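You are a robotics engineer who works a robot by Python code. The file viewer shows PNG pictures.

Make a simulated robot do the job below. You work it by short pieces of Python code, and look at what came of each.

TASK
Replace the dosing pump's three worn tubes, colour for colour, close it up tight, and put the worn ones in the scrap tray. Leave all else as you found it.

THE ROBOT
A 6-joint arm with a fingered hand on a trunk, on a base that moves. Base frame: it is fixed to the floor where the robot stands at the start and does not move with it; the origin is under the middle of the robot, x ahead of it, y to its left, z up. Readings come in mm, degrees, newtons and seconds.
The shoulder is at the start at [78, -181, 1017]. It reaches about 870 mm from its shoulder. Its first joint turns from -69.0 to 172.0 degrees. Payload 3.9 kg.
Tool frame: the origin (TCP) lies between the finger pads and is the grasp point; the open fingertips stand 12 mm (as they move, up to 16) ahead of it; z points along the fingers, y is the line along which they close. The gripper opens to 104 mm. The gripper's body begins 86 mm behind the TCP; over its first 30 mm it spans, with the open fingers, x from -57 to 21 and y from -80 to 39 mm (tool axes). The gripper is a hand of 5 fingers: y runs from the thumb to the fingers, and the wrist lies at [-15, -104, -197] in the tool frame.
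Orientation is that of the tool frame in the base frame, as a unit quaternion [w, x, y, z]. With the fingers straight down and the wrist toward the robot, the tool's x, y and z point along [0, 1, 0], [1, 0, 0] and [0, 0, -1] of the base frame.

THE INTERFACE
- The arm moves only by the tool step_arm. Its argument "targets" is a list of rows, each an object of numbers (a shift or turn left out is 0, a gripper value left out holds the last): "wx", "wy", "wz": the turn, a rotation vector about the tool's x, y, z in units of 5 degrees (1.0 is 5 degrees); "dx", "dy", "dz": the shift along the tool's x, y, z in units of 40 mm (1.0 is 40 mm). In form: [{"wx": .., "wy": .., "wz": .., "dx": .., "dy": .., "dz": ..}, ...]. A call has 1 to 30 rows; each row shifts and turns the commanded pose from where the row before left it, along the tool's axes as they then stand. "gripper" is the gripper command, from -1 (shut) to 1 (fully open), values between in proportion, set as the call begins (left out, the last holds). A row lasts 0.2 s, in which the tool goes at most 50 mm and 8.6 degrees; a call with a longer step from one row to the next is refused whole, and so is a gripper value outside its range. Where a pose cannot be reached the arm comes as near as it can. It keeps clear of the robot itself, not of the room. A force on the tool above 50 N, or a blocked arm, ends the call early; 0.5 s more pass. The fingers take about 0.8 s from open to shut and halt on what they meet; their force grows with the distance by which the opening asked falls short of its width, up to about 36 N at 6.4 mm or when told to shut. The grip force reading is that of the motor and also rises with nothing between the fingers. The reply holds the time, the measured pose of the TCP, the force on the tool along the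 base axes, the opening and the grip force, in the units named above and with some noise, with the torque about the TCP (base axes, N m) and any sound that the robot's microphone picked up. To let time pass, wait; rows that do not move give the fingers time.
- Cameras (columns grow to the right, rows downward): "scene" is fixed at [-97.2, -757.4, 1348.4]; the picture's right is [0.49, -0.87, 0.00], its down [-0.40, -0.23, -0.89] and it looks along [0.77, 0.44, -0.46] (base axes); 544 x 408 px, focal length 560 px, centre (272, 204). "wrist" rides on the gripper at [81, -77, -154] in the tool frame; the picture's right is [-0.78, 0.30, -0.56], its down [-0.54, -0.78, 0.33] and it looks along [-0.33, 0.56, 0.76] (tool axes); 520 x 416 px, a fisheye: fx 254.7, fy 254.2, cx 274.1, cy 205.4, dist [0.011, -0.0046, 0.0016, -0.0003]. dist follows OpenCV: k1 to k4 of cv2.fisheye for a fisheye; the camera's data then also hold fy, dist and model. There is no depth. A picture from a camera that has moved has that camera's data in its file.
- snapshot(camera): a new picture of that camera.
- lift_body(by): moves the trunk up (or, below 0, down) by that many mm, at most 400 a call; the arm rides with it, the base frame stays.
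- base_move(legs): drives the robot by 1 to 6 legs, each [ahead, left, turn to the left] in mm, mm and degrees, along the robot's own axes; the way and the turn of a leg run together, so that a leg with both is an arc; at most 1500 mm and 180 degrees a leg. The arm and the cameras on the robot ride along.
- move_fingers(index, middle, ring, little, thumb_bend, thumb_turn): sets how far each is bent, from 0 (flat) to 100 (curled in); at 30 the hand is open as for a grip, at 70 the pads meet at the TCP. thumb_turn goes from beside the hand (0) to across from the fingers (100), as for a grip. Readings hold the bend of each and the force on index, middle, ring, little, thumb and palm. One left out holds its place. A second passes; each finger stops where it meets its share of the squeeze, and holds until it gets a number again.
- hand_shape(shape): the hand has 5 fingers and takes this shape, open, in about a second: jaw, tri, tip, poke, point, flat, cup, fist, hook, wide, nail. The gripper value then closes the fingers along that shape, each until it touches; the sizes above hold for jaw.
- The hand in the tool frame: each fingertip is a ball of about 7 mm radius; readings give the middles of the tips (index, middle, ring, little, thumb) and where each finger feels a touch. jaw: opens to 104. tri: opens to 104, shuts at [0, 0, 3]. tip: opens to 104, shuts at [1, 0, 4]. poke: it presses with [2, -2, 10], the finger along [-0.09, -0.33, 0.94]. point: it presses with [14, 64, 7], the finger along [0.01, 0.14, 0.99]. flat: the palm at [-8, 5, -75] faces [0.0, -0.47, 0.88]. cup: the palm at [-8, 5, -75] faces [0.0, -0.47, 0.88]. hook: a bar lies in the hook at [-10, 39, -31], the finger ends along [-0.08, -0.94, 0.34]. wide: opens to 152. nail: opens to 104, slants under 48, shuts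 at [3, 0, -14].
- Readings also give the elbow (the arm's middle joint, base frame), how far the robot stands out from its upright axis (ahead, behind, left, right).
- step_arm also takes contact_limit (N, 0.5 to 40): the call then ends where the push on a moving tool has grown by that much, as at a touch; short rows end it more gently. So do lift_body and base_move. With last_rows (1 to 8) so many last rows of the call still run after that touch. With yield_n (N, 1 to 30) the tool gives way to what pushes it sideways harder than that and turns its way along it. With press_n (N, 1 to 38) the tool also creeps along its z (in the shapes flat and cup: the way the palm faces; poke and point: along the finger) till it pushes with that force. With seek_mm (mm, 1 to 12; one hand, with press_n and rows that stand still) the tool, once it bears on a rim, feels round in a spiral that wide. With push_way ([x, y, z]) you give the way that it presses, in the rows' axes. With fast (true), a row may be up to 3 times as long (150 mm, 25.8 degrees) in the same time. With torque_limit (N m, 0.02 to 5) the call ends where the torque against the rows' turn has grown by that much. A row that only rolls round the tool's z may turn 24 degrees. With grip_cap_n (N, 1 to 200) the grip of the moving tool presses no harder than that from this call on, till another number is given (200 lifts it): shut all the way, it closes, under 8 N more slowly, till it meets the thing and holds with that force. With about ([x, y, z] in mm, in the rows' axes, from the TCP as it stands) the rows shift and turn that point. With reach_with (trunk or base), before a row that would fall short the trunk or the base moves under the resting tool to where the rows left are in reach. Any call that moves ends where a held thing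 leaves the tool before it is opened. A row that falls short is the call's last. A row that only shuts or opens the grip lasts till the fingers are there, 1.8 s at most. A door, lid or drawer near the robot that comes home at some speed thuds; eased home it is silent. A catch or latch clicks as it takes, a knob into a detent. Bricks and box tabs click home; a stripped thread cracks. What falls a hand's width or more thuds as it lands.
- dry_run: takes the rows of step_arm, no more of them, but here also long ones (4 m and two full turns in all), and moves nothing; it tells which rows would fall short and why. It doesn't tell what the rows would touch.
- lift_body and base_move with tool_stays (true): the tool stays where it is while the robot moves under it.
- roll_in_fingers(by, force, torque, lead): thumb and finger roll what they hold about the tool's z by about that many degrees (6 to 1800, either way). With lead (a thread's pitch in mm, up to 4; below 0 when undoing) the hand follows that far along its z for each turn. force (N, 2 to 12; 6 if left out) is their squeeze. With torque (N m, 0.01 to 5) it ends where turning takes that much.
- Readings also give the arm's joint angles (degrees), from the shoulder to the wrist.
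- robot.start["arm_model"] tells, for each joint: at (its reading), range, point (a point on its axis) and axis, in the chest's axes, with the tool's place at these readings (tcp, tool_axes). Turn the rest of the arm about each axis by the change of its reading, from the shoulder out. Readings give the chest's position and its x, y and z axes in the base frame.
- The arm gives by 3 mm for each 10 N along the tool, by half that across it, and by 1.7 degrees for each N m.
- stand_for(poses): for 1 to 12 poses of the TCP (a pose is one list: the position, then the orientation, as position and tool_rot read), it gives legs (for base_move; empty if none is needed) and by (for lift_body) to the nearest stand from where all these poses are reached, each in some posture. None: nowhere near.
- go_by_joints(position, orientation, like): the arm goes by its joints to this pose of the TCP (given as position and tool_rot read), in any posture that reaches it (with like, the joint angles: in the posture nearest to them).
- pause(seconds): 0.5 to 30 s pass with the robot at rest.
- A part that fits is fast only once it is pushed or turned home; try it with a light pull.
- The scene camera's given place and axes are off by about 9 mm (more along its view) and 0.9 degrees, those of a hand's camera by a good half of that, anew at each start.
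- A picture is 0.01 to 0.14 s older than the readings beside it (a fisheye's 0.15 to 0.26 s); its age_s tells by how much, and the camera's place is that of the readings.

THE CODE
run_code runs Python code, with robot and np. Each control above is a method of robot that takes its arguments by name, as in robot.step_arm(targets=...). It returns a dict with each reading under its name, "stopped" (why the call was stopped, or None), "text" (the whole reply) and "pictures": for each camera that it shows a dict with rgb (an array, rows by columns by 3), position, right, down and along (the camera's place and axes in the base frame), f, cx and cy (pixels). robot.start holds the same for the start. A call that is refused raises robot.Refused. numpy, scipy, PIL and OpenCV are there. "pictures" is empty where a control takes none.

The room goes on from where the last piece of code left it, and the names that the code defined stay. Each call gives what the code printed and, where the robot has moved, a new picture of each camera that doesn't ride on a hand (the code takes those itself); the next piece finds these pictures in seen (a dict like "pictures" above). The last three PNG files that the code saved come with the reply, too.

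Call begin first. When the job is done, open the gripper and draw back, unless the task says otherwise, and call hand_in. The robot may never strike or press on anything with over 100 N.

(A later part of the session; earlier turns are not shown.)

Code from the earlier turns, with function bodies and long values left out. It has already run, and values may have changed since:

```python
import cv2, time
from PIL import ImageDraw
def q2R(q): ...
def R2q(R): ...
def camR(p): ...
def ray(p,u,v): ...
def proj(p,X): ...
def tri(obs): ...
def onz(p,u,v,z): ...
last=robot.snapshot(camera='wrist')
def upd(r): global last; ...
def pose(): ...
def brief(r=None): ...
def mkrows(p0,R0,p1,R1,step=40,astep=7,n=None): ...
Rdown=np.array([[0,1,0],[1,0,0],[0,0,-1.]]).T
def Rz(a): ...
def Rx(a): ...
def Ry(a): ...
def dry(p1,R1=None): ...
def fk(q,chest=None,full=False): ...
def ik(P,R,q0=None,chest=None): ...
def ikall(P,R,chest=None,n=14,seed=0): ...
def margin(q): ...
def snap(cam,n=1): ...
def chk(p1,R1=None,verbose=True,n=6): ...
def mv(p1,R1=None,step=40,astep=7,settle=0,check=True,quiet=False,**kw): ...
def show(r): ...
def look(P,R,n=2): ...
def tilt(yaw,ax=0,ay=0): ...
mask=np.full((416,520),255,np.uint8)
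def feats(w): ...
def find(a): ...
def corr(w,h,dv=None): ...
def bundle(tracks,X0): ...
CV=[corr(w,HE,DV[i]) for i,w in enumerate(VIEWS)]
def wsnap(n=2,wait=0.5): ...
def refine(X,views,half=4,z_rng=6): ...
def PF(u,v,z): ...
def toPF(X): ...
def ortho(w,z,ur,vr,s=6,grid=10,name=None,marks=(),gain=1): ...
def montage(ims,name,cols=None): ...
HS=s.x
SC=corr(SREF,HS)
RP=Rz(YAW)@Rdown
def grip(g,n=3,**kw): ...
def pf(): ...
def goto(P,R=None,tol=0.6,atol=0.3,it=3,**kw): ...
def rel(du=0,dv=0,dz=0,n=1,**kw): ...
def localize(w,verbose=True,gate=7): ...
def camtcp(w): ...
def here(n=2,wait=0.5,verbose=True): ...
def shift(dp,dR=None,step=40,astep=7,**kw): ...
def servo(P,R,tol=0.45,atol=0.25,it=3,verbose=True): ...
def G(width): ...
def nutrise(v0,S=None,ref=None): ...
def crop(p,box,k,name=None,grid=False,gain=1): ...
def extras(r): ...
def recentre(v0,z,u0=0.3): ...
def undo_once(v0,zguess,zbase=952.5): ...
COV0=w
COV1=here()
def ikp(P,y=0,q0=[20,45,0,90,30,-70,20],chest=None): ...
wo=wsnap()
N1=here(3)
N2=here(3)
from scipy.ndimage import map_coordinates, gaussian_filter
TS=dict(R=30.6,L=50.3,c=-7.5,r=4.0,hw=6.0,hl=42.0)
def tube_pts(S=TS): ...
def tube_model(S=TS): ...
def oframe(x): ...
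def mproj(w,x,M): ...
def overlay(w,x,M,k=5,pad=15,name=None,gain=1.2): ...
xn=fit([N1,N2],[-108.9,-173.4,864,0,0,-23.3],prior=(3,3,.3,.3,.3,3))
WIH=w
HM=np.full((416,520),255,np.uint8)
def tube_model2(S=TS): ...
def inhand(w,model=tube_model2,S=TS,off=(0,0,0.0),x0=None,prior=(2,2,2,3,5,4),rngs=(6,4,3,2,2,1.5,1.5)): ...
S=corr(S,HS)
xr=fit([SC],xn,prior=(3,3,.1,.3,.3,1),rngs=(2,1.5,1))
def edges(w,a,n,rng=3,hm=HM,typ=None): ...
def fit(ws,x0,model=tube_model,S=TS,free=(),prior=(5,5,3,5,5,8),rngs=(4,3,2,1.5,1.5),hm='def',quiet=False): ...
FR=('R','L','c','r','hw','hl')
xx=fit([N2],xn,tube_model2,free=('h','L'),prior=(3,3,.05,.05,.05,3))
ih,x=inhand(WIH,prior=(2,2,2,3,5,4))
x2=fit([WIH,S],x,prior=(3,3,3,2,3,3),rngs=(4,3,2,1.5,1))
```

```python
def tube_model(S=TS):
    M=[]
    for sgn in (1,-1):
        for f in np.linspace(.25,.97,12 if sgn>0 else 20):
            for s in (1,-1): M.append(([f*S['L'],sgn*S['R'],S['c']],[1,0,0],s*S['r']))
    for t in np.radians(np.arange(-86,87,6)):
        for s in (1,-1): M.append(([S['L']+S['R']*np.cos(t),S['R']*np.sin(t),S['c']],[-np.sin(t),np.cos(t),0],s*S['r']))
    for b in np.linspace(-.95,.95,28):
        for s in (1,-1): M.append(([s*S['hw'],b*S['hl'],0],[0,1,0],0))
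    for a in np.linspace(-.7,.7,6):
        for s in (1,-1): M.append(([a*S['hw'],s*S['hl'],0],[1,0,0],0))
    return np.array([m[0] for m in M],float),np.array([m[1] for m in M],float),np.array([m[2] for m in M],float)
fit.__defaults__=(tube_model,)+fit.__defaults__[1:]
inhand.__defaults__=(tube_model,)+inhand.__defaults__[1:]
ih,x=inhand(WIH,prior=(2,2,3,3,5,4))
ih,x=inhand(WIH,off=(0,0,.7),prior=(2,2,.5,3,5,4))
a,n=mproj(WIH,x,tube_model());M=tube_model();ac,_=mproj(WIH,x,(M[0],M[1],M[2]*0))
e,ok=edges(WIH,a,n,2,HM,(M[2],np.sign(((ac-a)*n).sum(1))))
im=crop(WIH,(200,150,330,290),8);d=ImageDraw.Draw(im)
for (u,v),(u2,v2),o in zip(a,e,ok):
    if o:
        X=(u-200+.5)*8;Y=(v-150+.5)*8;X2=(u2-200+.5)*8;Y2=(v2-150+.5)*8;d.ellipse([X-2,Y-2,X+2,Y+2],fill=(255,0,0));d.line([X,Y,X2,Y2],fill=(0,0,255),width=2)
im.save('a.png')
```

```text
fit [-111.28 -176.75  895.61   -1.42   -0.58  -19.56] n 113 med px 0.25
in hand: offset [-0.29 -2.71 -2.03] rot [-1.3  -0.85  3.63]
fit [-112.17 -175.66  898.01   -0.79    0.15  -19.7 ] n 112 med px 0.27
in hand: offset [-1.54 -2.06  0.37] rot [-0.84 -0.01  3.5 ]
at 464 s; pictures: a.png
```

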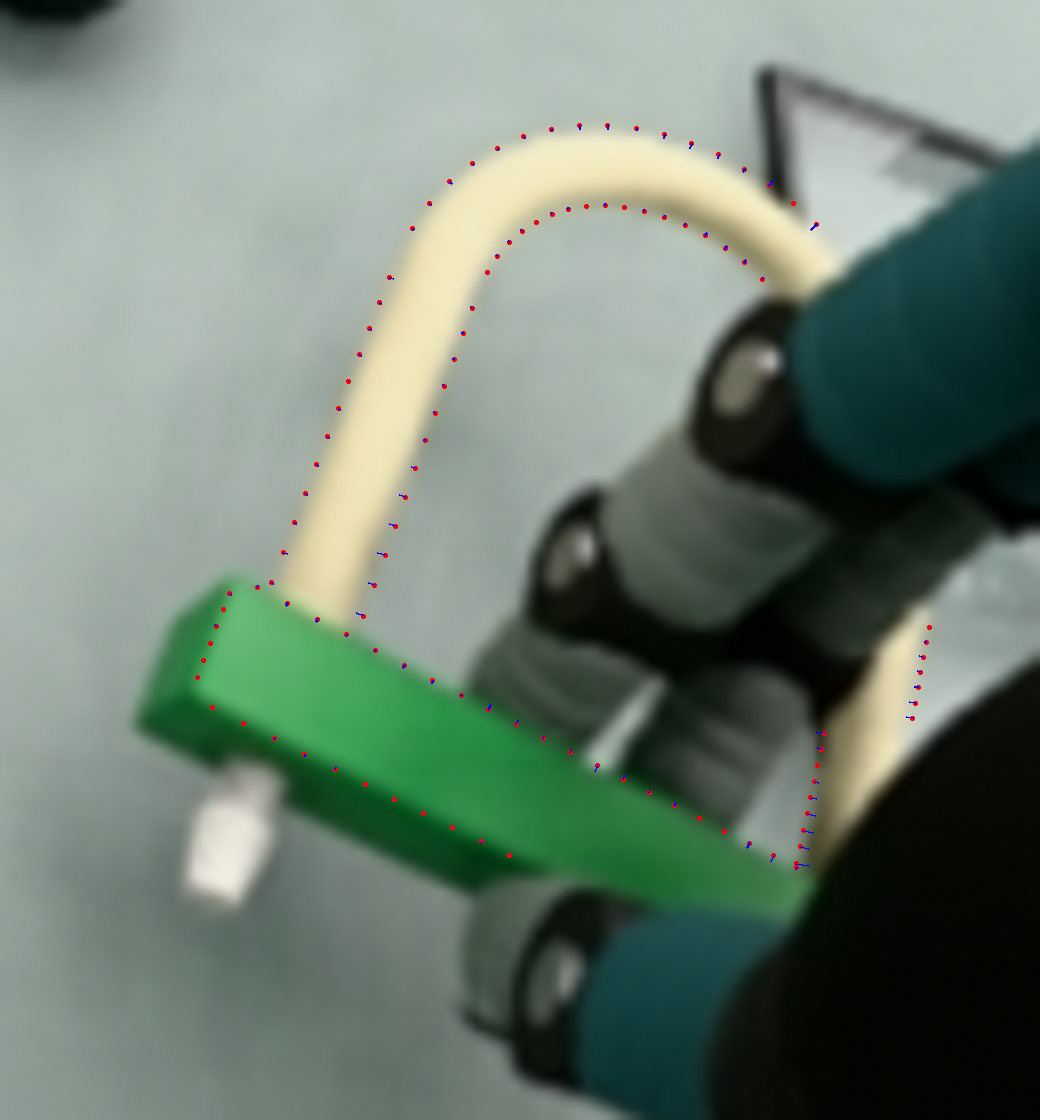

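```python
IH=ih
def toolfor(x,ih):
    o,Ro=oframe(np.array(x,float));R=Ro@ih[1].T;return o-R@ih[0],R
mv(PF(-70,-160,935),Rz(-10)@RP,step=20,quiet=True)
mv(PF(-70,-130,975),RP,step=20,quiet=True)
mv(*toolfor([-101.6,.5,975,0,0,0],IH),step=20,quiet=True)
mv(*toolfor([-101.6,.5,954,0,0,0],IH),step=10,quiet=True)
w=servo(*toolfor([-101.6,.5,953,0,0,0],IH)); brief()
ih2,x=inhand(w,x0=IH,prior=(1,1,.4,1,2,2),rngs=(3,2,1.5,1.5))
S=corr(snap('scene',4),HS)
montage([overlay(w,x,tube_model(),k=6,pad=25),overlay(S,x,tube_model(),k=8,pad=20)],'a.png')
```

```text
servo [-100.1     2.    951.89] [ 0.5  -0.11 -3.15]
t 471.3 pos [497.0, -364.9, 952.2] F [0.1, -0.1, -0.3] T [0.01, -0.02, 0.0] w 6.3 ff [6.2, 5.0, 0.0, 0.0, 11.1, 0.1] stop None
fit [-100.67    0.12  952.32    0.27    2.78    0.65] n 96 med px 0.3
in hand: offset [-0.46 -1.91  0.44] rot [-0.31  2.9   3.79]
at 471 s; pictures: scene, a.png
```

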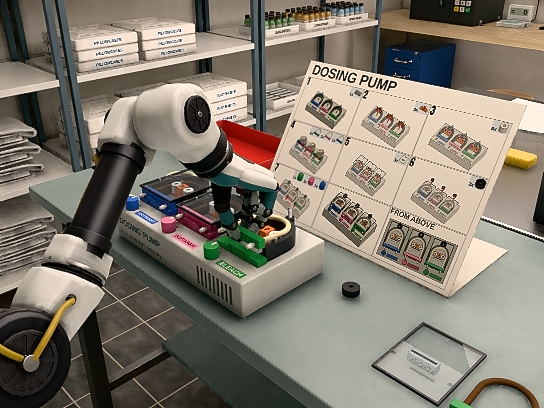

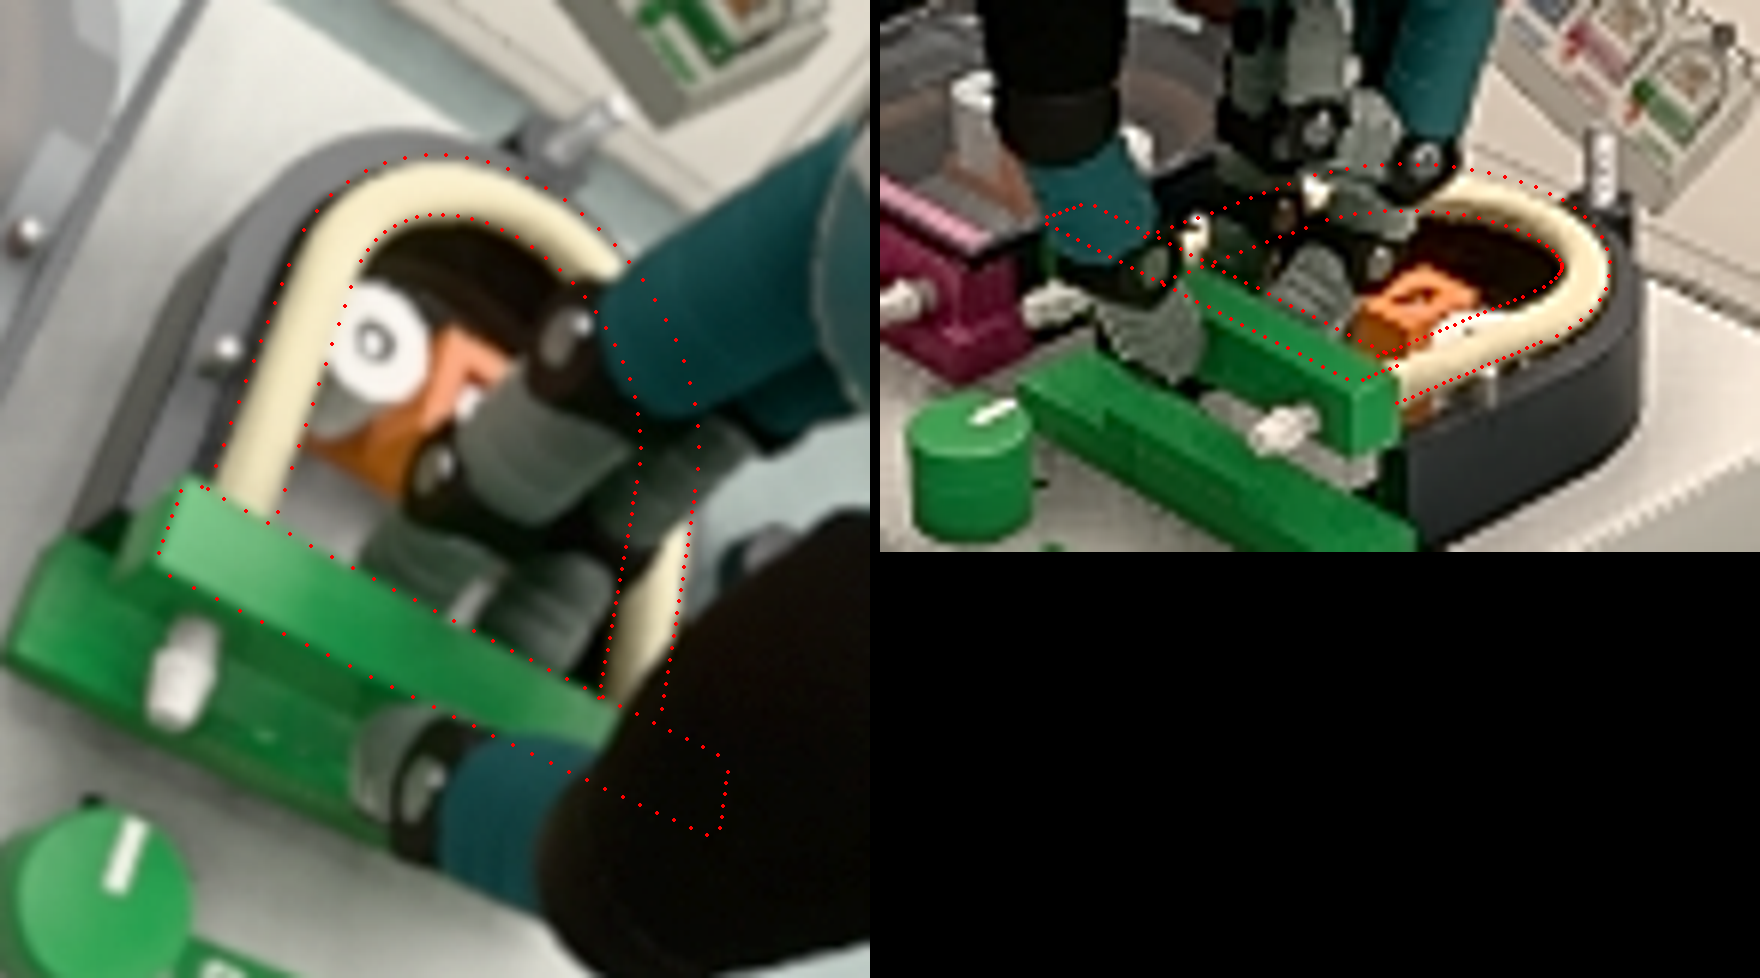

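```python
def objmove(w,x,xt,**kw):
    P,R=camtcp(w);o,Ro=oframe(x);ot,Rt=oframe(np.array(xt,float));dR=Rt@Ro.T
    return shift(ot+dR@(P-o)-P,dR,**kw)
IH=ih2
objmove(w,x,[-101.5,.5,951,0,0.8,0])
w=here(); IH,x=inhand(w,x0=IH,prior=(1,1,.3,1,2,2),rngs=(3,2,1.5,1.5))
objmove(w,x,[-101.5,.5,x[2],0,0.8,0])
r=shift(np.array([0,0,-8.]),step=1,contact_limit=2); brief()
w=here(); IH,x=inhand(w,x0=IH,prior=(1,1,.3,1,2,2),rngs=(3,2,1.5,1.5))
S=corr(snap('scene',4),HS)
montage([overlay(w,x,tube_model(),k=6,pad=25),overlay(S,x,tube_model(),k=8,pad=20)],'a.png')
```

```text
seen [-101.09    2.37  951.2 ] [ 0.36 -2.13 -3.87] read [-101.31    1.99  951.1 ] meanF [0.34, 0.09, 0.09]
fit [-101.61    0.54  951.63    0.19    0.87   -0.08] n 94 med px 0.27
in hand: offset [-0.38 -1.85  0.46] rot [-0.21  3.    3.78]
t 474.5 pos [496.8, -363.7, 942.3] F [-0.1, 0.0, -0.4] T [0.0, -0.02, 0.04] w 6.3 ff [5.9, 4.9, 0.0, 0.1, 10.9, 0.0] stop None
seen [-100.52    3.49  942.83] [ 0.33 -2.16 -3.88] read [-101.15    2.14  942.2 ] meanF [-0.28, 0.0, -0.21]
fit [-101.23    1.24  943.32   -0.56    0.08   -0.3 ] n 89 med px 0.24
in hand: offset [-0.53 -2.28  0.52] rot [-0.9   2.22  3.59]
at 475 s; pictures: scene, a.png
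```

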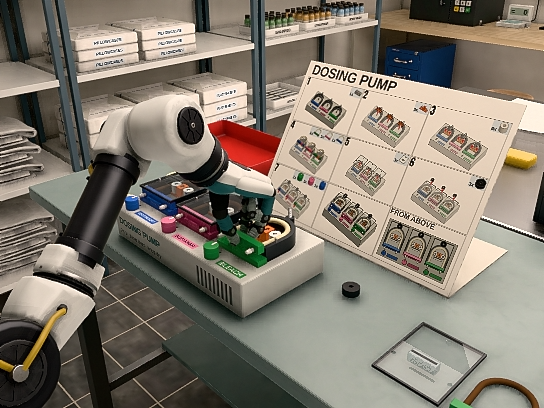

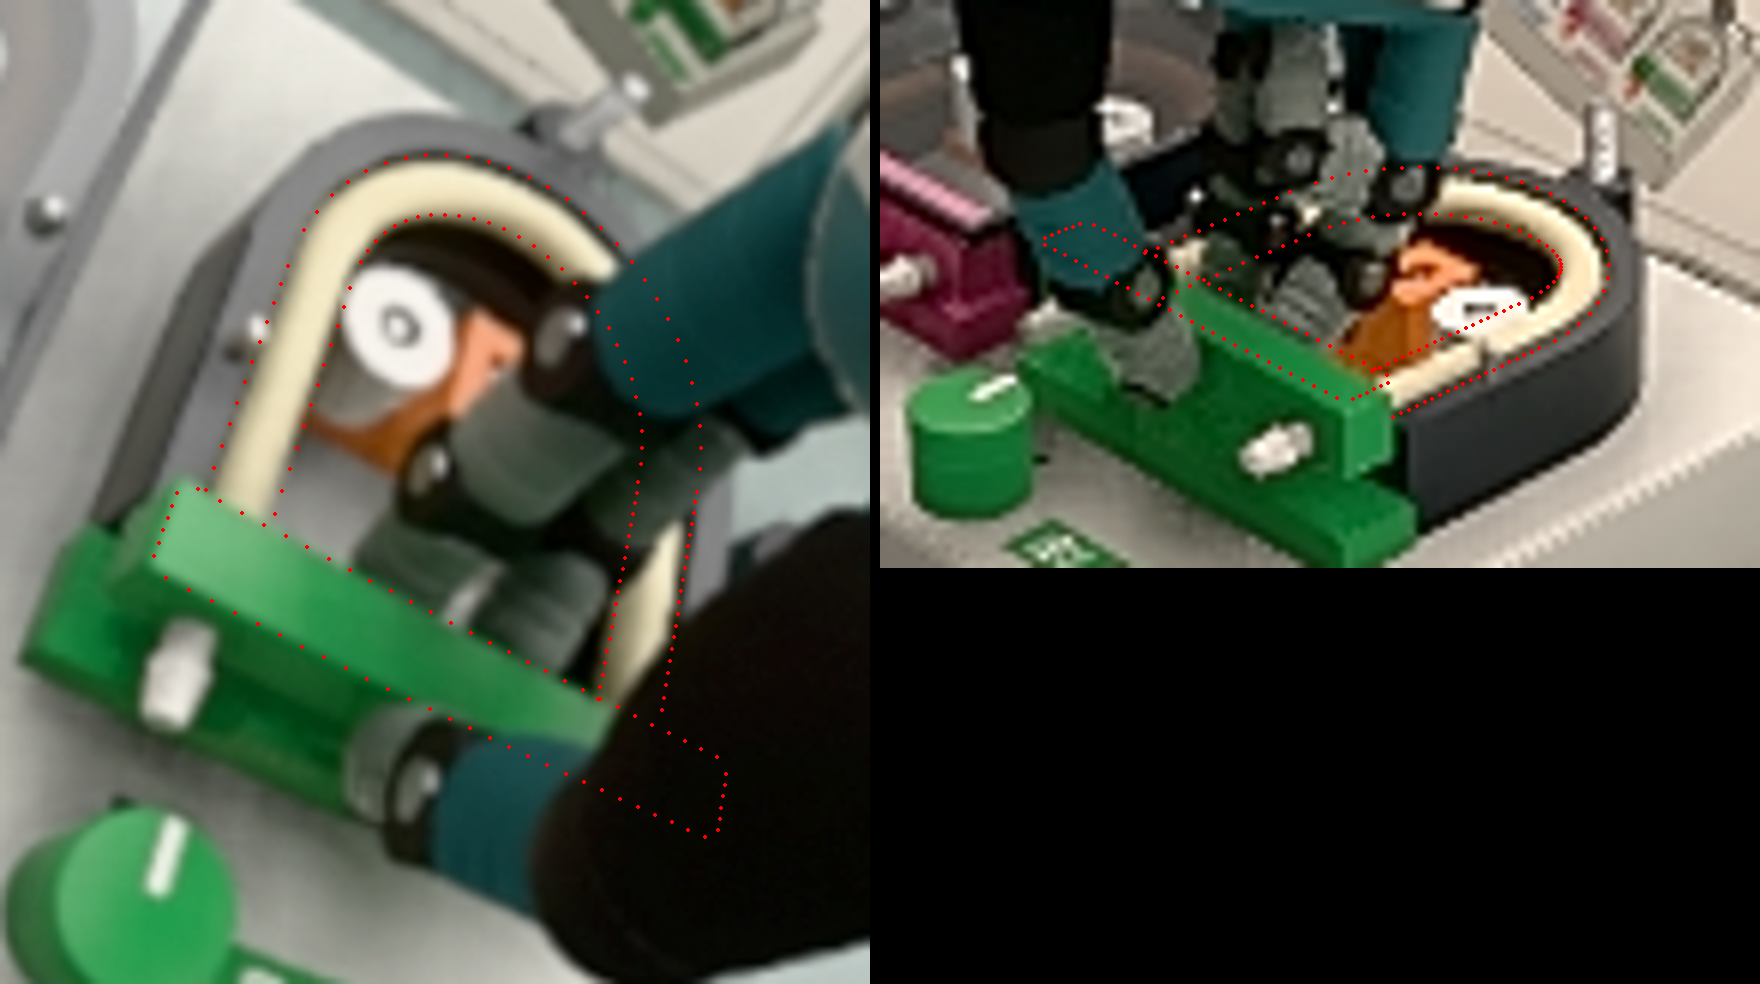

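```python
rel(-0.3,-0.6,0)
r=shift(np.array([0,0,-13.]),step=1,contact_limit=3); brief()
w=here(); IH,x=inhand(w,x0=IH,prior=(1,1,.3,1,2,2),rngs=(3,2,1.5,1.5))
S=corr(snap('scene',4),HS)
montage([overlay(w,x,tube_model(),k=6,pad=25),crop(S,(205,195,305,275),9,gain=1.3)],'a.png')
```

```text
>> ["stopped in row 9: the force on the tool changed by as much as was asked; the commanded pose now lies on the row's line, as far along as the tool got"]
t 477.8 pos [496.1, -365.4, 935.8] F [-0.1, 0.3, 0.1] T [0.0, -0.01, -0.03] w 6.3 ff [5.5, 5.3, 0.0, 0.0, 11.7, 0.0] stop stopped in row 9: the force on the tool changed by as much as was asked; the commanded pose now lies on the row's line, as far along as the tool got
seen [-101.13    1.77  937.16] [ 0.36 -2.2  -3.84] read [-101.49    0.48  935.8 ] meanF [-0.05, 0.61, 0.5]
fit [-101.9    -0.26  937.66   -0.41   -2.52   -0.21] n 90 med px 0.27
in hand: offset [-0.61 -2.07  0.53] rot [-0.7  -0.34  3.65]
at 478 s; pictures: scene, a.png
```

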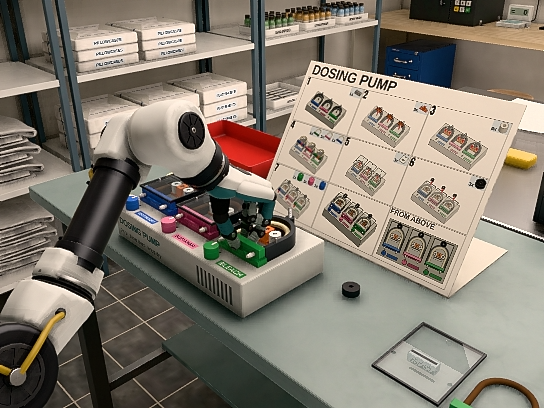

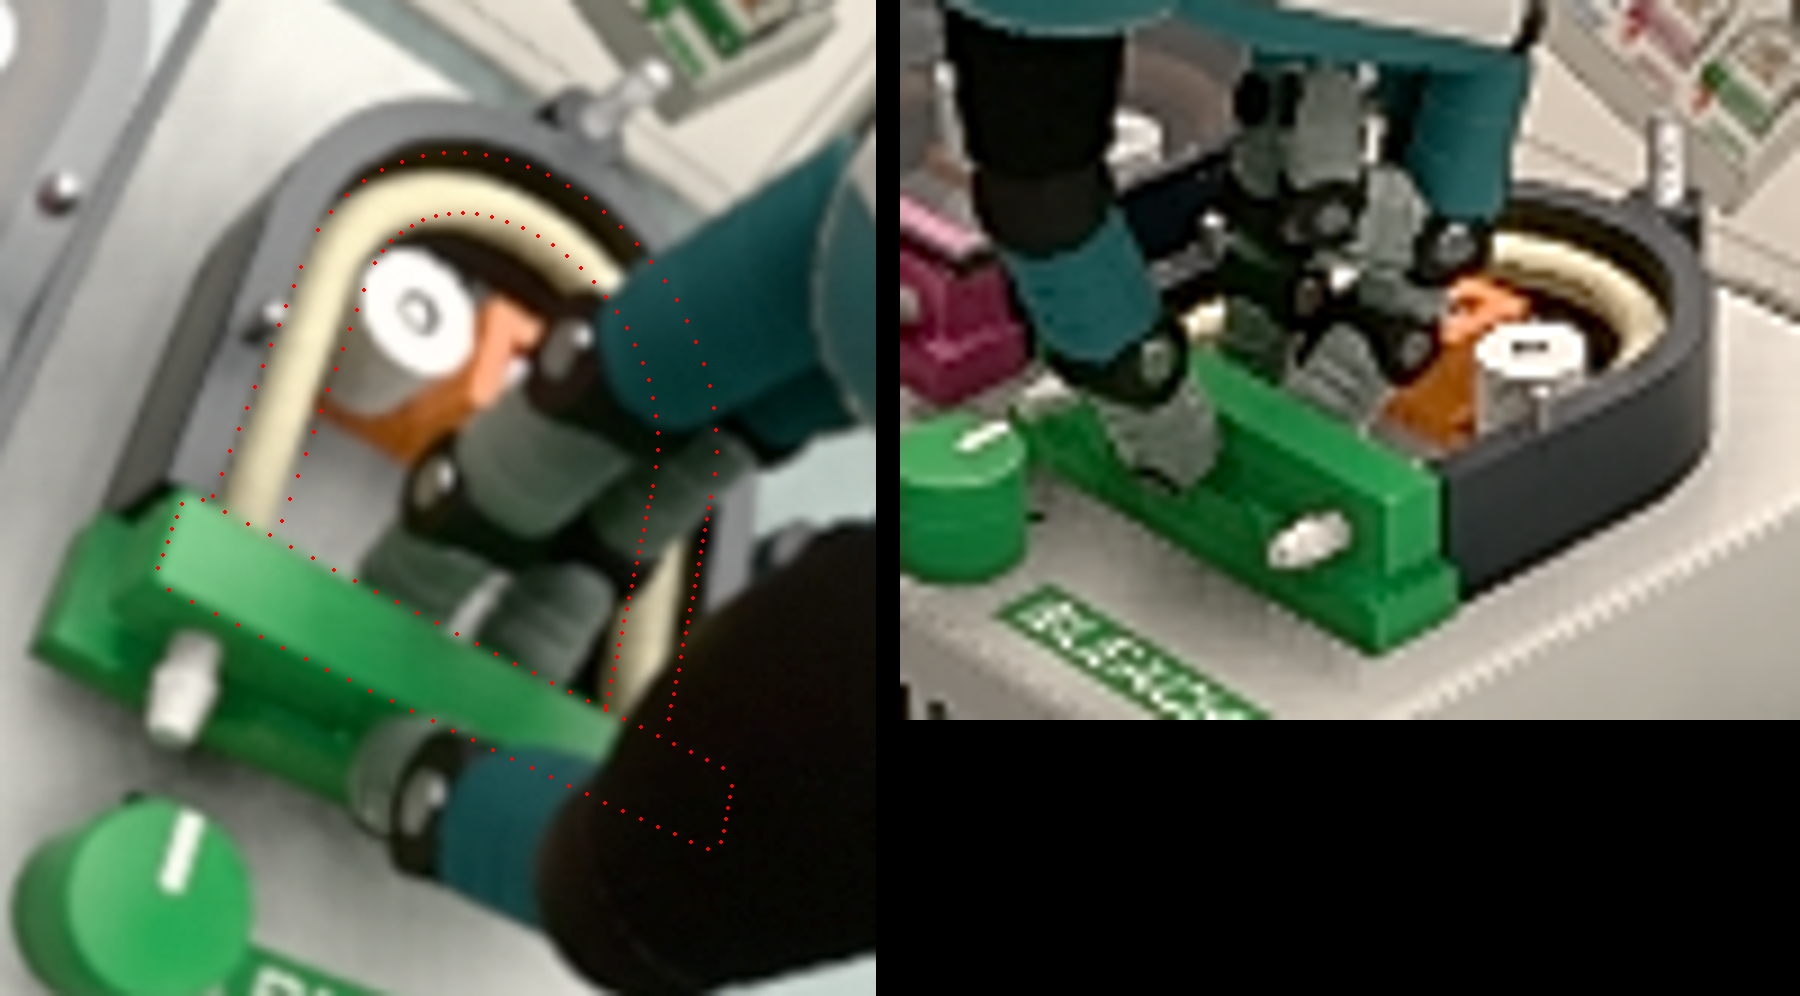

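```python
grip(G(20),3); brief()
shift(np.array([0,0,25.]),step=5)
mv(PF(-30,-70,985),RP,quiet=True); A1=here(3)
S=corr(snap('scene',4),HS)
mv(PF(30,-30,975),RP,quiet=True); A2=here(3)
x=fit([A1,A2],[-101.6,.5,934.5,0,0,0],rngs=(3,2,1.5),hm=None)
montage([ortho(h,935,(-130,15),(-55,55),5.8,gain=1.3) for h in (A1,A2)],'a.png')
crop(S,(210,190,320,275),12,'b.png',gain=1.3)
```

```text
t 479.8 pos [496.1, -365.6, 935.6] F [0.4, -1.3, 0.5] T [0.0, -0.03, -0.03] w 20.9 ff [0.1, 0.1, 0.0, 0.0, 0.1, 0.1] stop None
seen [-31.73 -69.16 983.4 ] [-0.06  0.22  0.12] read [-31.95 -70.12 982.7 ] meanF [0.03, -0.13, -0.17]
seen [ 31.73 -27.11 975.72] [-0.12  0.02  0.11] read [ 31.41 -27.64 975.3 ] meanF [-0.03, -0.1, 0.08]
fit [-101.74   -0.21  934.43    2.19    2.23   -0.65] n 259 med px 0.36
at 485 s; pictures: scene, a.png, b.png
```

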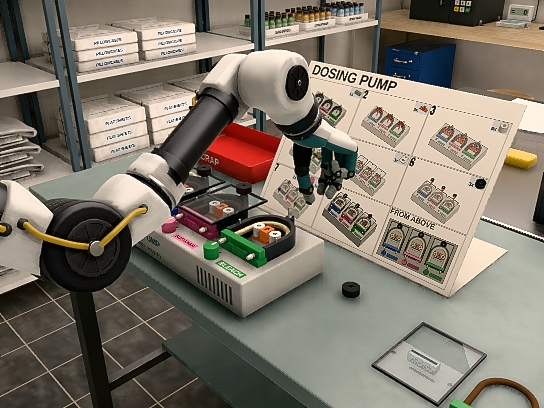

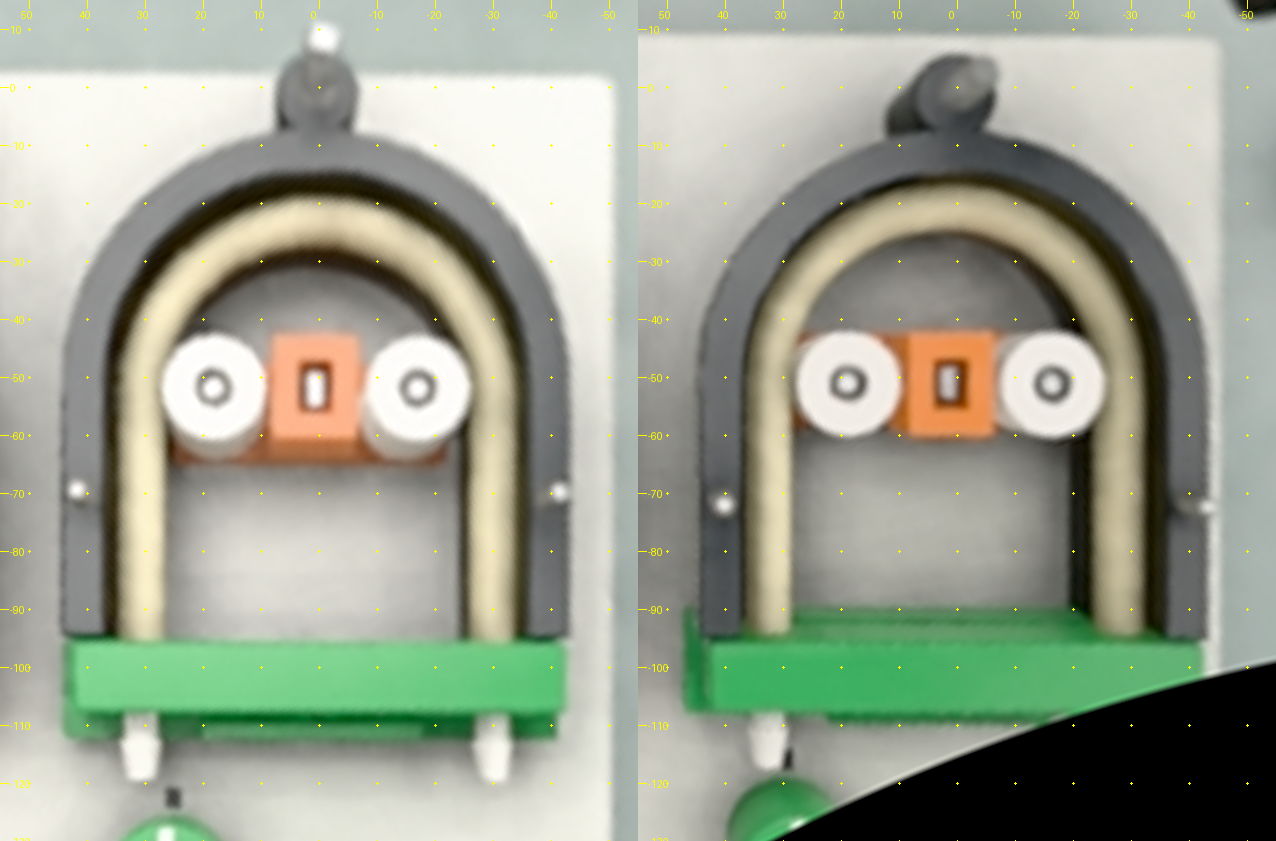

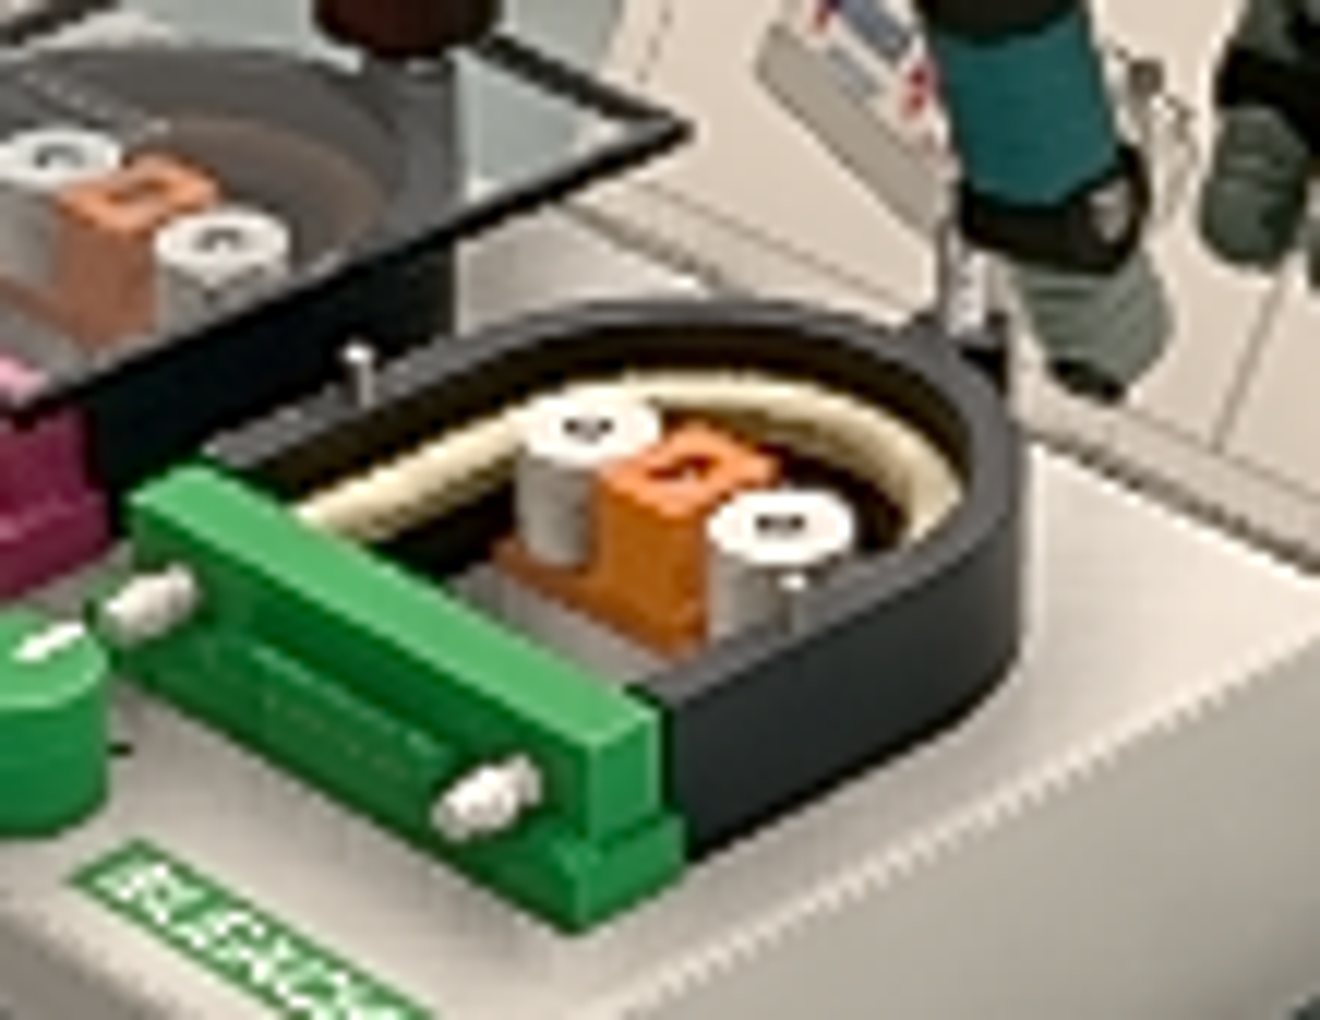

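```python
CS=dict(a0=-41.7,a1=74.3,hw=45.2)   # cover frame: origin under the rib at mid thickness
def cover_model(S=CS):
    M=[]
    for f in np.linspace(.06,.94,24):
        for s in (1,-1): M.append(([S['a0']+f*(S['a1']-S['a0']),s*S['hw'],0],[1,0,0]))
    for f in np.linspace(-.88,.88,20):
        M.append(([S['a0'],f*S['hw'],0],[0,1,0])); M.append(([S['a1'],f*S['hw'],0],[0,1,0]))
    return np.array([m[0] for m in M],float),np.array([m[1] for m in M],float),np.zeros(len(M))
def ridges(w,a,n,rng,hm):
    if '_g' not in w: w['_g']=gaussian_filter(w['rgb'].astype(float).mean(2),.5)
    s=np.arange(-rng-5,rng+5.01,.25);P=a[:,None]+s[None,:,None]*n[:,None]
    V=map_coordinates(w['_g'],[P[...,1],P[...,0]],order=3,mode='nearest')
    G_=np.gradient(V,axis=1)*4
    out=np.zeros(len(a));ok=np.zeros(len(a),bool)
    for i in range(len(a)):
        best=0
        g=G_[i];dn=[k for k in range(1,len(s)-1) if g[k]<-6 and g[k]<=g[k-1] and g[k]<=g[k+1]];up=[k for k in range(1,len(s)-1) if g[k]>6 and g[k]>=g[k-1] and g[k]>=g[k+1]]
        for k1 in dn:
            for k2 in up:
                wd=s[k2]-s[k1];c=(s[k1]+s[k2])/2
                if 1.5<=wd<=8 and abs(c)<=rng:
                    sc=min(-g[k1],g[k2])*np.exp(-(c/rng)**2)
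                    if sc>best: best=sc;out[i]=c;ok[i]=True
    ok&=(a[:,0]>6)&(a[:,0]<w['rgb'].shape[1]-7)&(a[:,1]>6)&(a[:,1]<w['rgb'].shape[0]-7)
    if w.get('model')=='fisheye' and hm is not None: ok&=hm[np.clip(a[:,1].astype(int),0,415),np.clip(a[:,0].astype(int),0,519)]>0
    return a+out[:,None]*n,ok
_edges_tube=edges
def edges(w,a,n,rng=3,hm=None,typ=None):
    if typ is not None and not np.any(typ[0]): return ridges(w,a,n,rng,hm)
    return _edges_tube(w,a,n,rng,hm,typ)
xc=fit([CV[i] for i in (3,4,5,2,11,0)],[-66,.3,937,0,0,0],cover_model,CS,free=('a0','a1','hw'),prior=(.01,3,3,1,1,1),hm=mask,rngs=(2,1.5,1))
CS.update(a0=xc[6],a1=xc[7],hw=xc[8])
COVX={0:xc[:6]}
COVX[110]=fit([CV[i] for i in (0,1,2,4,6,7,10)],[-66,110.3,937.5,0,0,0],cover_model,CS,prior=(3,3,3,1,1,1),hm=mask,rngs=(2,1.5,1))
COVX[220]=fit([CV[i] for i in (0,1,6,7,8,9)],[-66,220.3,938,0,0,0],cover_model,CS,prior=(3,3,3,1,1,1),hm=mask,rngs=(2,1.5,1))
ihc,x=inhand(COV0,cover_model,CS,off=(0,0,-15.5),prior=(2,2,3,3,3,3),rngs=(3,2,1.5,1))
ihc,x=inhand(COV0,cover_model,CS,off=(0,0,-15.5),prior=(2,2,.3,3,3,3),rngs=(3,2,1.5,1)); XC0=x
ihc1,x1=inhand(COV1,cover_model,CS,off=(0,0,-15.5),prior=(2,2,.3,3,3,3),rngs=(3,2,1.5,1))
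montage([overlay(COV0,x,cover_model(),k=5),overlay(COV1,x1,cover_model(),k=5)],'a.png')
```

```text
fit [-66.     0.67 938.17   0.29   0.76  -0.34 -42.15  74.84  45.59] n 376 med px 0.13
fit [-65.67 110.25 936.57   0.43  -1.03  -0.04] n 466 med px 0.22
fit [-65.73 220.09 938.17  -0.24  -0.58  -0.45] n 389 med px 0.13
fit [-67.88   0.79 938.6   -0.68  -1.4   -0.47] n 44 med px 0.16
in hand: offset [ -1.4    1.44 -14.04] rot [-0.78 -0.97 -0.57]
fit [-67.47   0.34 937.27  -1.94  -2.47  -0.35] n 45 med px 0.24
in hand: offset [ -1.     0.98 -15.38] rot [-2.04 -2.03 -0.45]
fit [-64.44  -0.17 970.32   1.55   1.36   1.3 ] n 51 med px 0.09
in hand: offset [  1.02   0.11 -15.49] rot [1.49 1.82 1.22]
at 485 s; pictures: a.png
```

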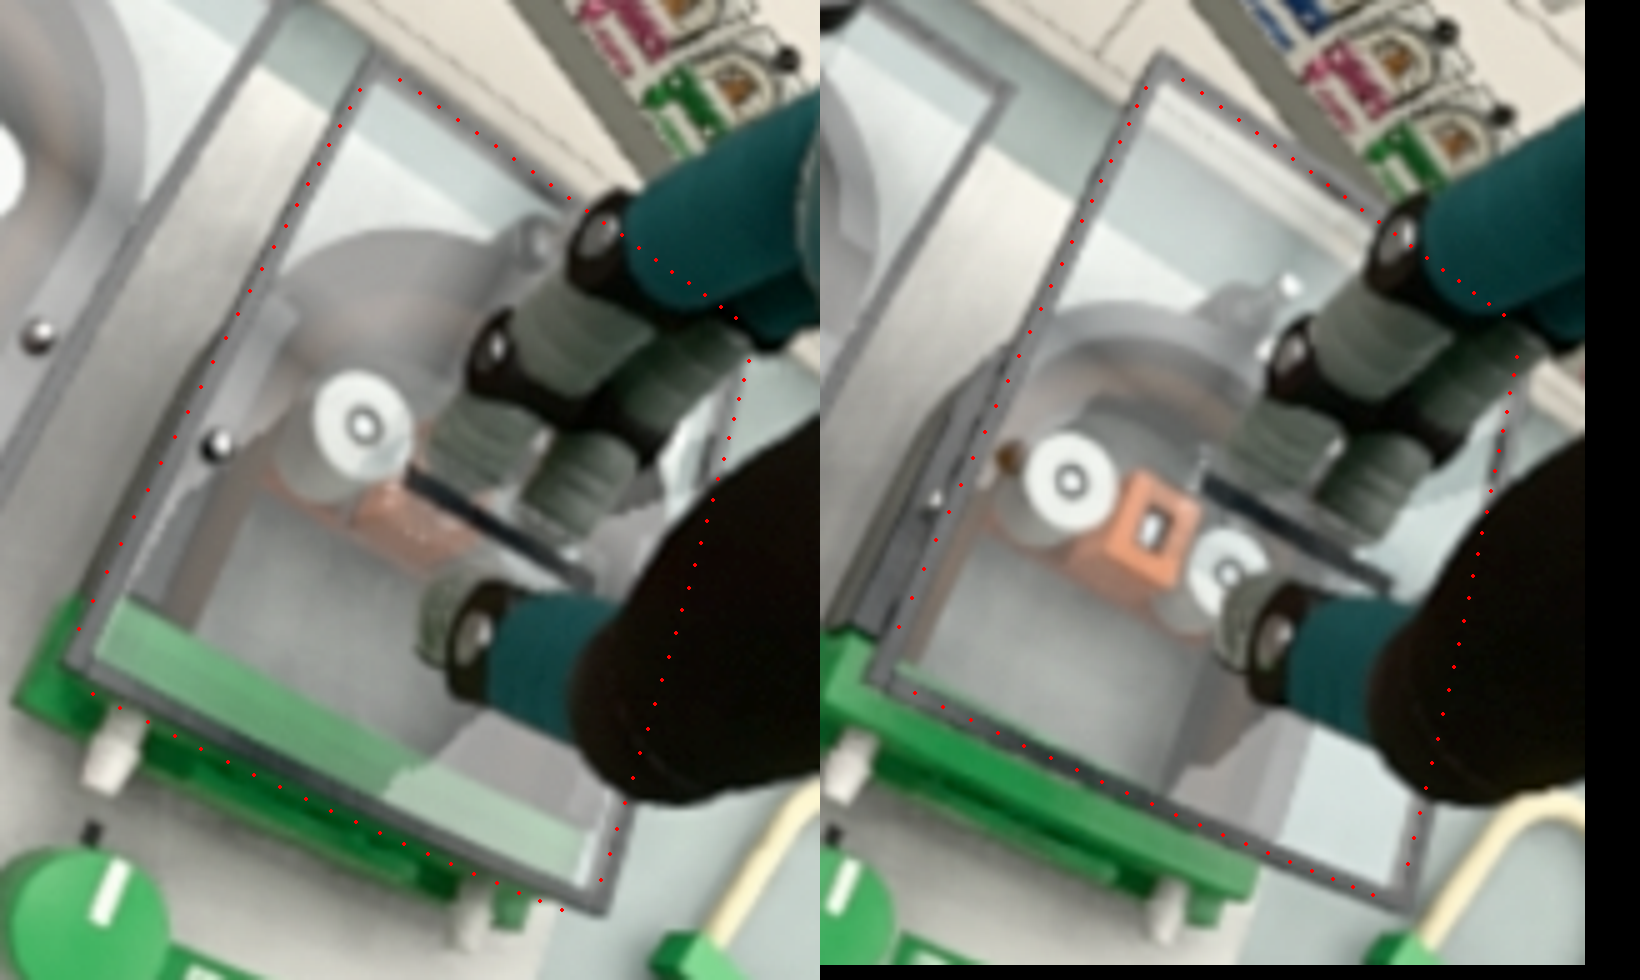

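```python
CS.update(a0=-41.7,a1=74.9,hw=45.2)
mv(PF(-40,-130,975),RP,quiet=True)
mv(PF(-50,-250,925),RP,quiet=True)
mv(PF(-57,-288,895),RP,quiet=True)
w=wsnap(3)
xw=fit([wo],[-57.5,-288,852,0,0,0],cover_model,CS,free=('a1','hw'),prior=(3,3,.05,.05,.05,2),rngs=(4,2,1.5,1))
xw=fit([wo],[-57.5,-288,852,0,0,0],cover_model,CS,prior=(3,3,3,2,2,2),rngs=(4,2,1.5,1))
x=fit([w],[-57.5,-288,852,0,0,0],cover_model,CS,free=('a1','hw'),prior=(3,3,.05,.05,.05,2),rngs=(4,2,1.5,1))
x=fit([w],[-57.5,-288,852,0,0,0],cover_model,CS,prior=(3,3,3,2,2,2),rngs=(4,2,1.5,1))
print(toPF(camtcp(w)[0]),pf())
montage([overlay(w,x,cover_model(),k=5),ortho(w,854,(-110,30),(-345,-235),7)],'a.png')
```

```text
fit [ -56.75 -289.3   852.      0.     -0.      0.47   73.86   45.43] n 88 med px 0.1
fit [ -57.26 -289.45  852.77    0.27    0.93    0.55] n 88 med px 0.12
fit [ -58.28 -287.63  852.      0.      0.      0.45   73.36   45.16] n 65 med px 0.04
fit [ -58.43 -287.76  851.86   -0.3     1.19    0.29] n 65 med px 0.03
[ -57.71 -289.2   895.11] (array([ -56.96, -288.75,  895.8 ]), array([-0.02,  0.16,  0.03]))
at 489 s; pictures: scene, a.png
```

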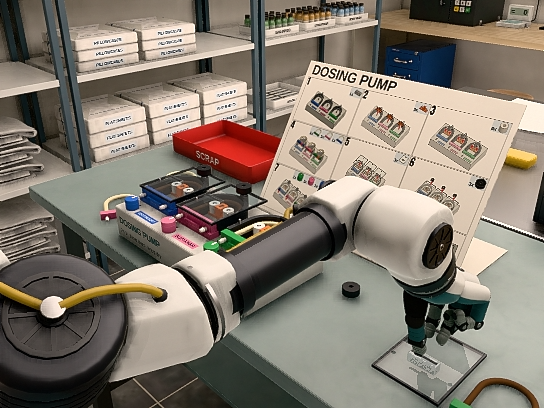

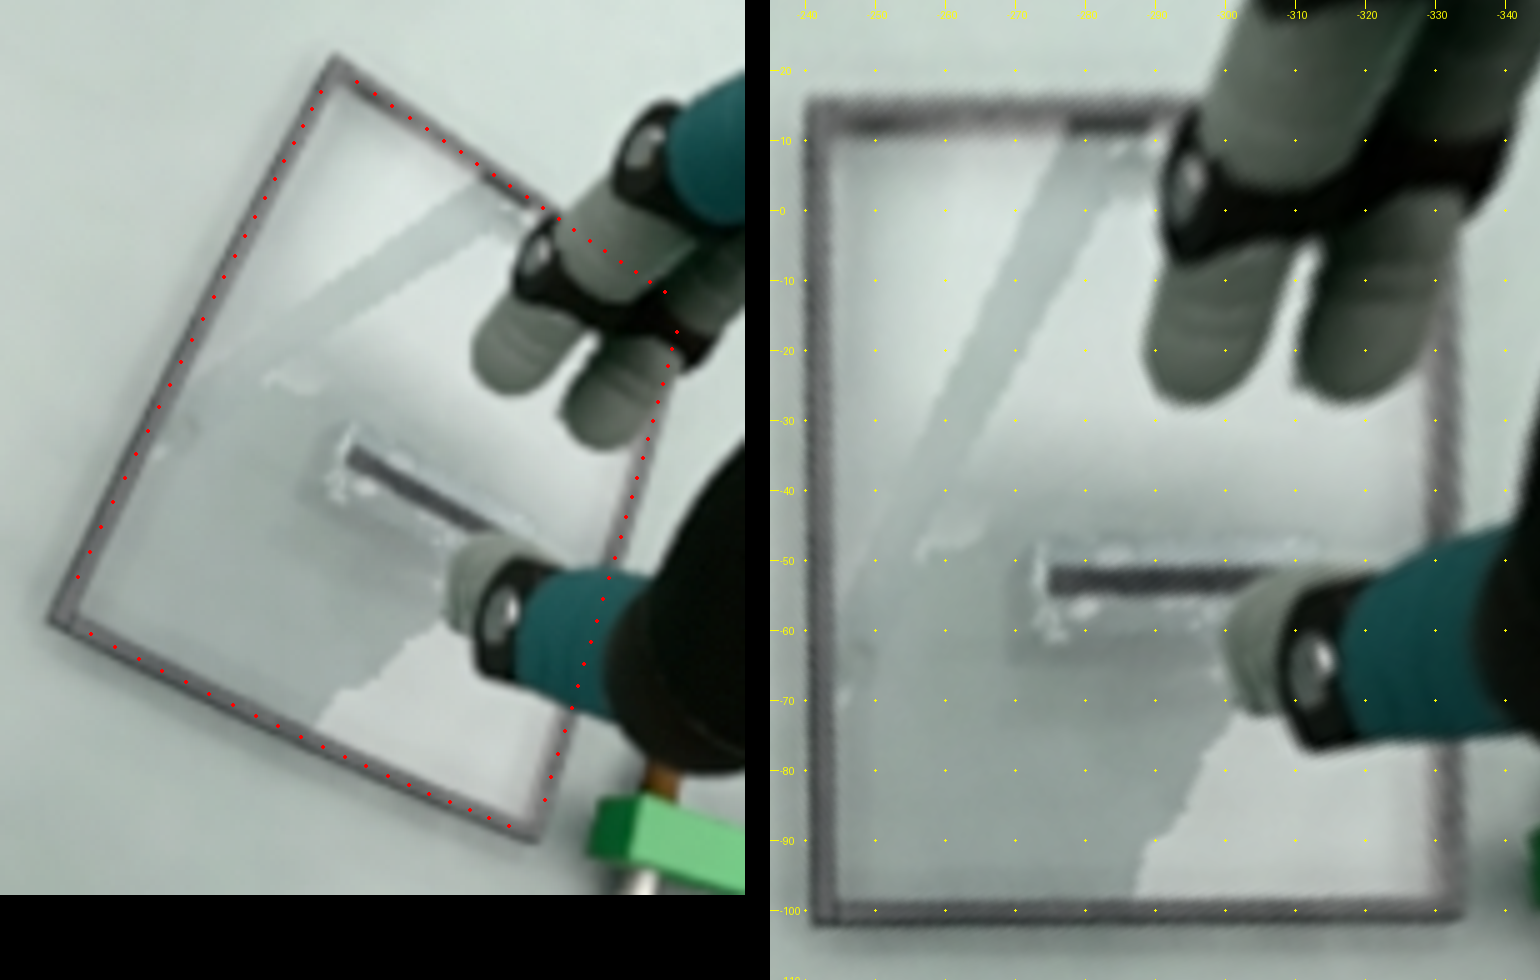

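```python
CS.update(a0=-41.7,a1=73.7,hw=45.2)
m0=HM.copy(); 
cv2.fillPoly(m0,[np.array([[180,205],[222,212],[200,268],[275,305],[272,330],[175,290]])],0)
m0[235:290,300:]=m0[235:290,300:]
xs0=fit([COV0],[-66,.3,937.5,0,0,0],cover_model,CS,prior=(3,3,.1,.1,.1,2),rngs=(3,2,1.5,1),hm=m0)
xs1=fit([COV0],[-66,.3,937.5,0,0,0],cover_model,CS,prior=(3,3,2,1,1,2),rngs=(3,2,1.5,1),hm=m0)
im0=overlay(COV0,xs0,cover_model(),k=5)
x=fit([w],[-57.5,-288,851.5,0,0,0],cover_model,CS,prior=(3,3,.1,.1,.1,2),rngs=(4,2,1.5,1))
P,R=camtcp(w)
grip(G(20),2)
shift(PF(x[0],x[1],880)-P,Rz(x[5])@RP@R.T)
r=shift(np.array([0,0,-18.]),step=1.5,contact_limit=2); brief()
w=wsnap(); x=fit([w],x,cover_model,CS,prior=(3,3,.1,.1,.1,2),rngs=(4,2,1.5,1)); print('rel',toPF(camtcp(w)[0])-x[:3],last['mean force'])
r=grip(-1,1,grip_cap_n=14); grip(-1,3); brief(); print(last['fingertips'],last.get('touch'),last.get('mean force'))
w=wsnap(); inhand(w,cover_model,CS,off=(0,0,-15),prior=(2,2,.5,2,3,3),rngs=(4,2,1.5,1))
shift(np.array([0,0,8.]),step=2); shift(np.array([0,0,22.]),step=6); brief()
w=wsnap(3); IHC,x=inhand(w,cover_model,CS,off=(0,0,-15),prior=(2,2,.5,2,3,3),rngs=(4,2,1.5,1))
montage([im0,overlay(w,x,cover_model(),k=5)],'a.png')
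```

```text
fit [-64.65   1.67 937.51  -0.    -0.01  -1.33] n 25 med px 0.25
fit [-65.97   0.63 938.76   0.38  -0.5    0.17] n 27 med px 0.04
fit [ -58.19 -287.78  851.51   -0.     -0.      0.43] n 65 med px 0.01
  >> ["stopped in row 12: the force on the tool changed by as much as was asked; the commanded pose now lies on the row's line, as far along as the tool got"]
t 493.6 pos [458.6, -652.4, 866.9] F [-0.1, -0.9, 0.3] T [-0.02, -0.01, 0.01] w 22.5 ff [0.0, 0.0, 0.0, 0.1, 0.2, 0.0] stop stopped in row 12: the force on the tool changed by as much as was asked; the commanded pose now lies on the row's line, as far along as the tool got
fit [ -56.99 -288.31  851.53    0.     -0.03    0.5 ] n 56 med px 0.12
rel [ 1.42  2.81 14.59] [0.07, -0.19, 0.08]
t 496.2 pos [458.8, -652.4, 866.9] F [0.0, 0.3, -0.1] T [-0.01, 0.01, 0.0] w 10.6 ff [5.9, 6.6, 0.0, 0.1, 12.6, 0.0] stop None
[[9.0, 11.9, 4.0], [-10.0, 11.0, 4.1], [-25.0, -6.4, -63.6], [-36.3, -7.7, -68.6], [0.6, -13.6, 2.7]] [[8.8, 6.7, 3.7], [-8.8, 6.0, 3.9], None, None, [-0.1, -8.2, 2.6]] [0.07, -0.2, 0.04]
fit [ -55.76 -287.89  851.38   -1.71   -0.47   -2.78] n 54 med px 0.14
in hand: offset [ -0.09  -2.39 -14.82] rot [-1.81 -0.59 -3.2 ]
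t 499.4 pos [458.2, -652.8, 895.4] F [0.0, 0.8, -1.0] T [0.0, 0.03, -0.01] w 11.0 ff [5.5, 7.5, 0.1, 0.0, 13.4, 0.1] stop None
fit [ -55.29 -287.53  880.3     1.51    0.64    0.11] n 53 med px 0.04
in hand: offset [ -0.31  -2.89 -14.92] rot [ 1.32  0.48 -0.25]
at 500 s; pictures: scene, a.png
```

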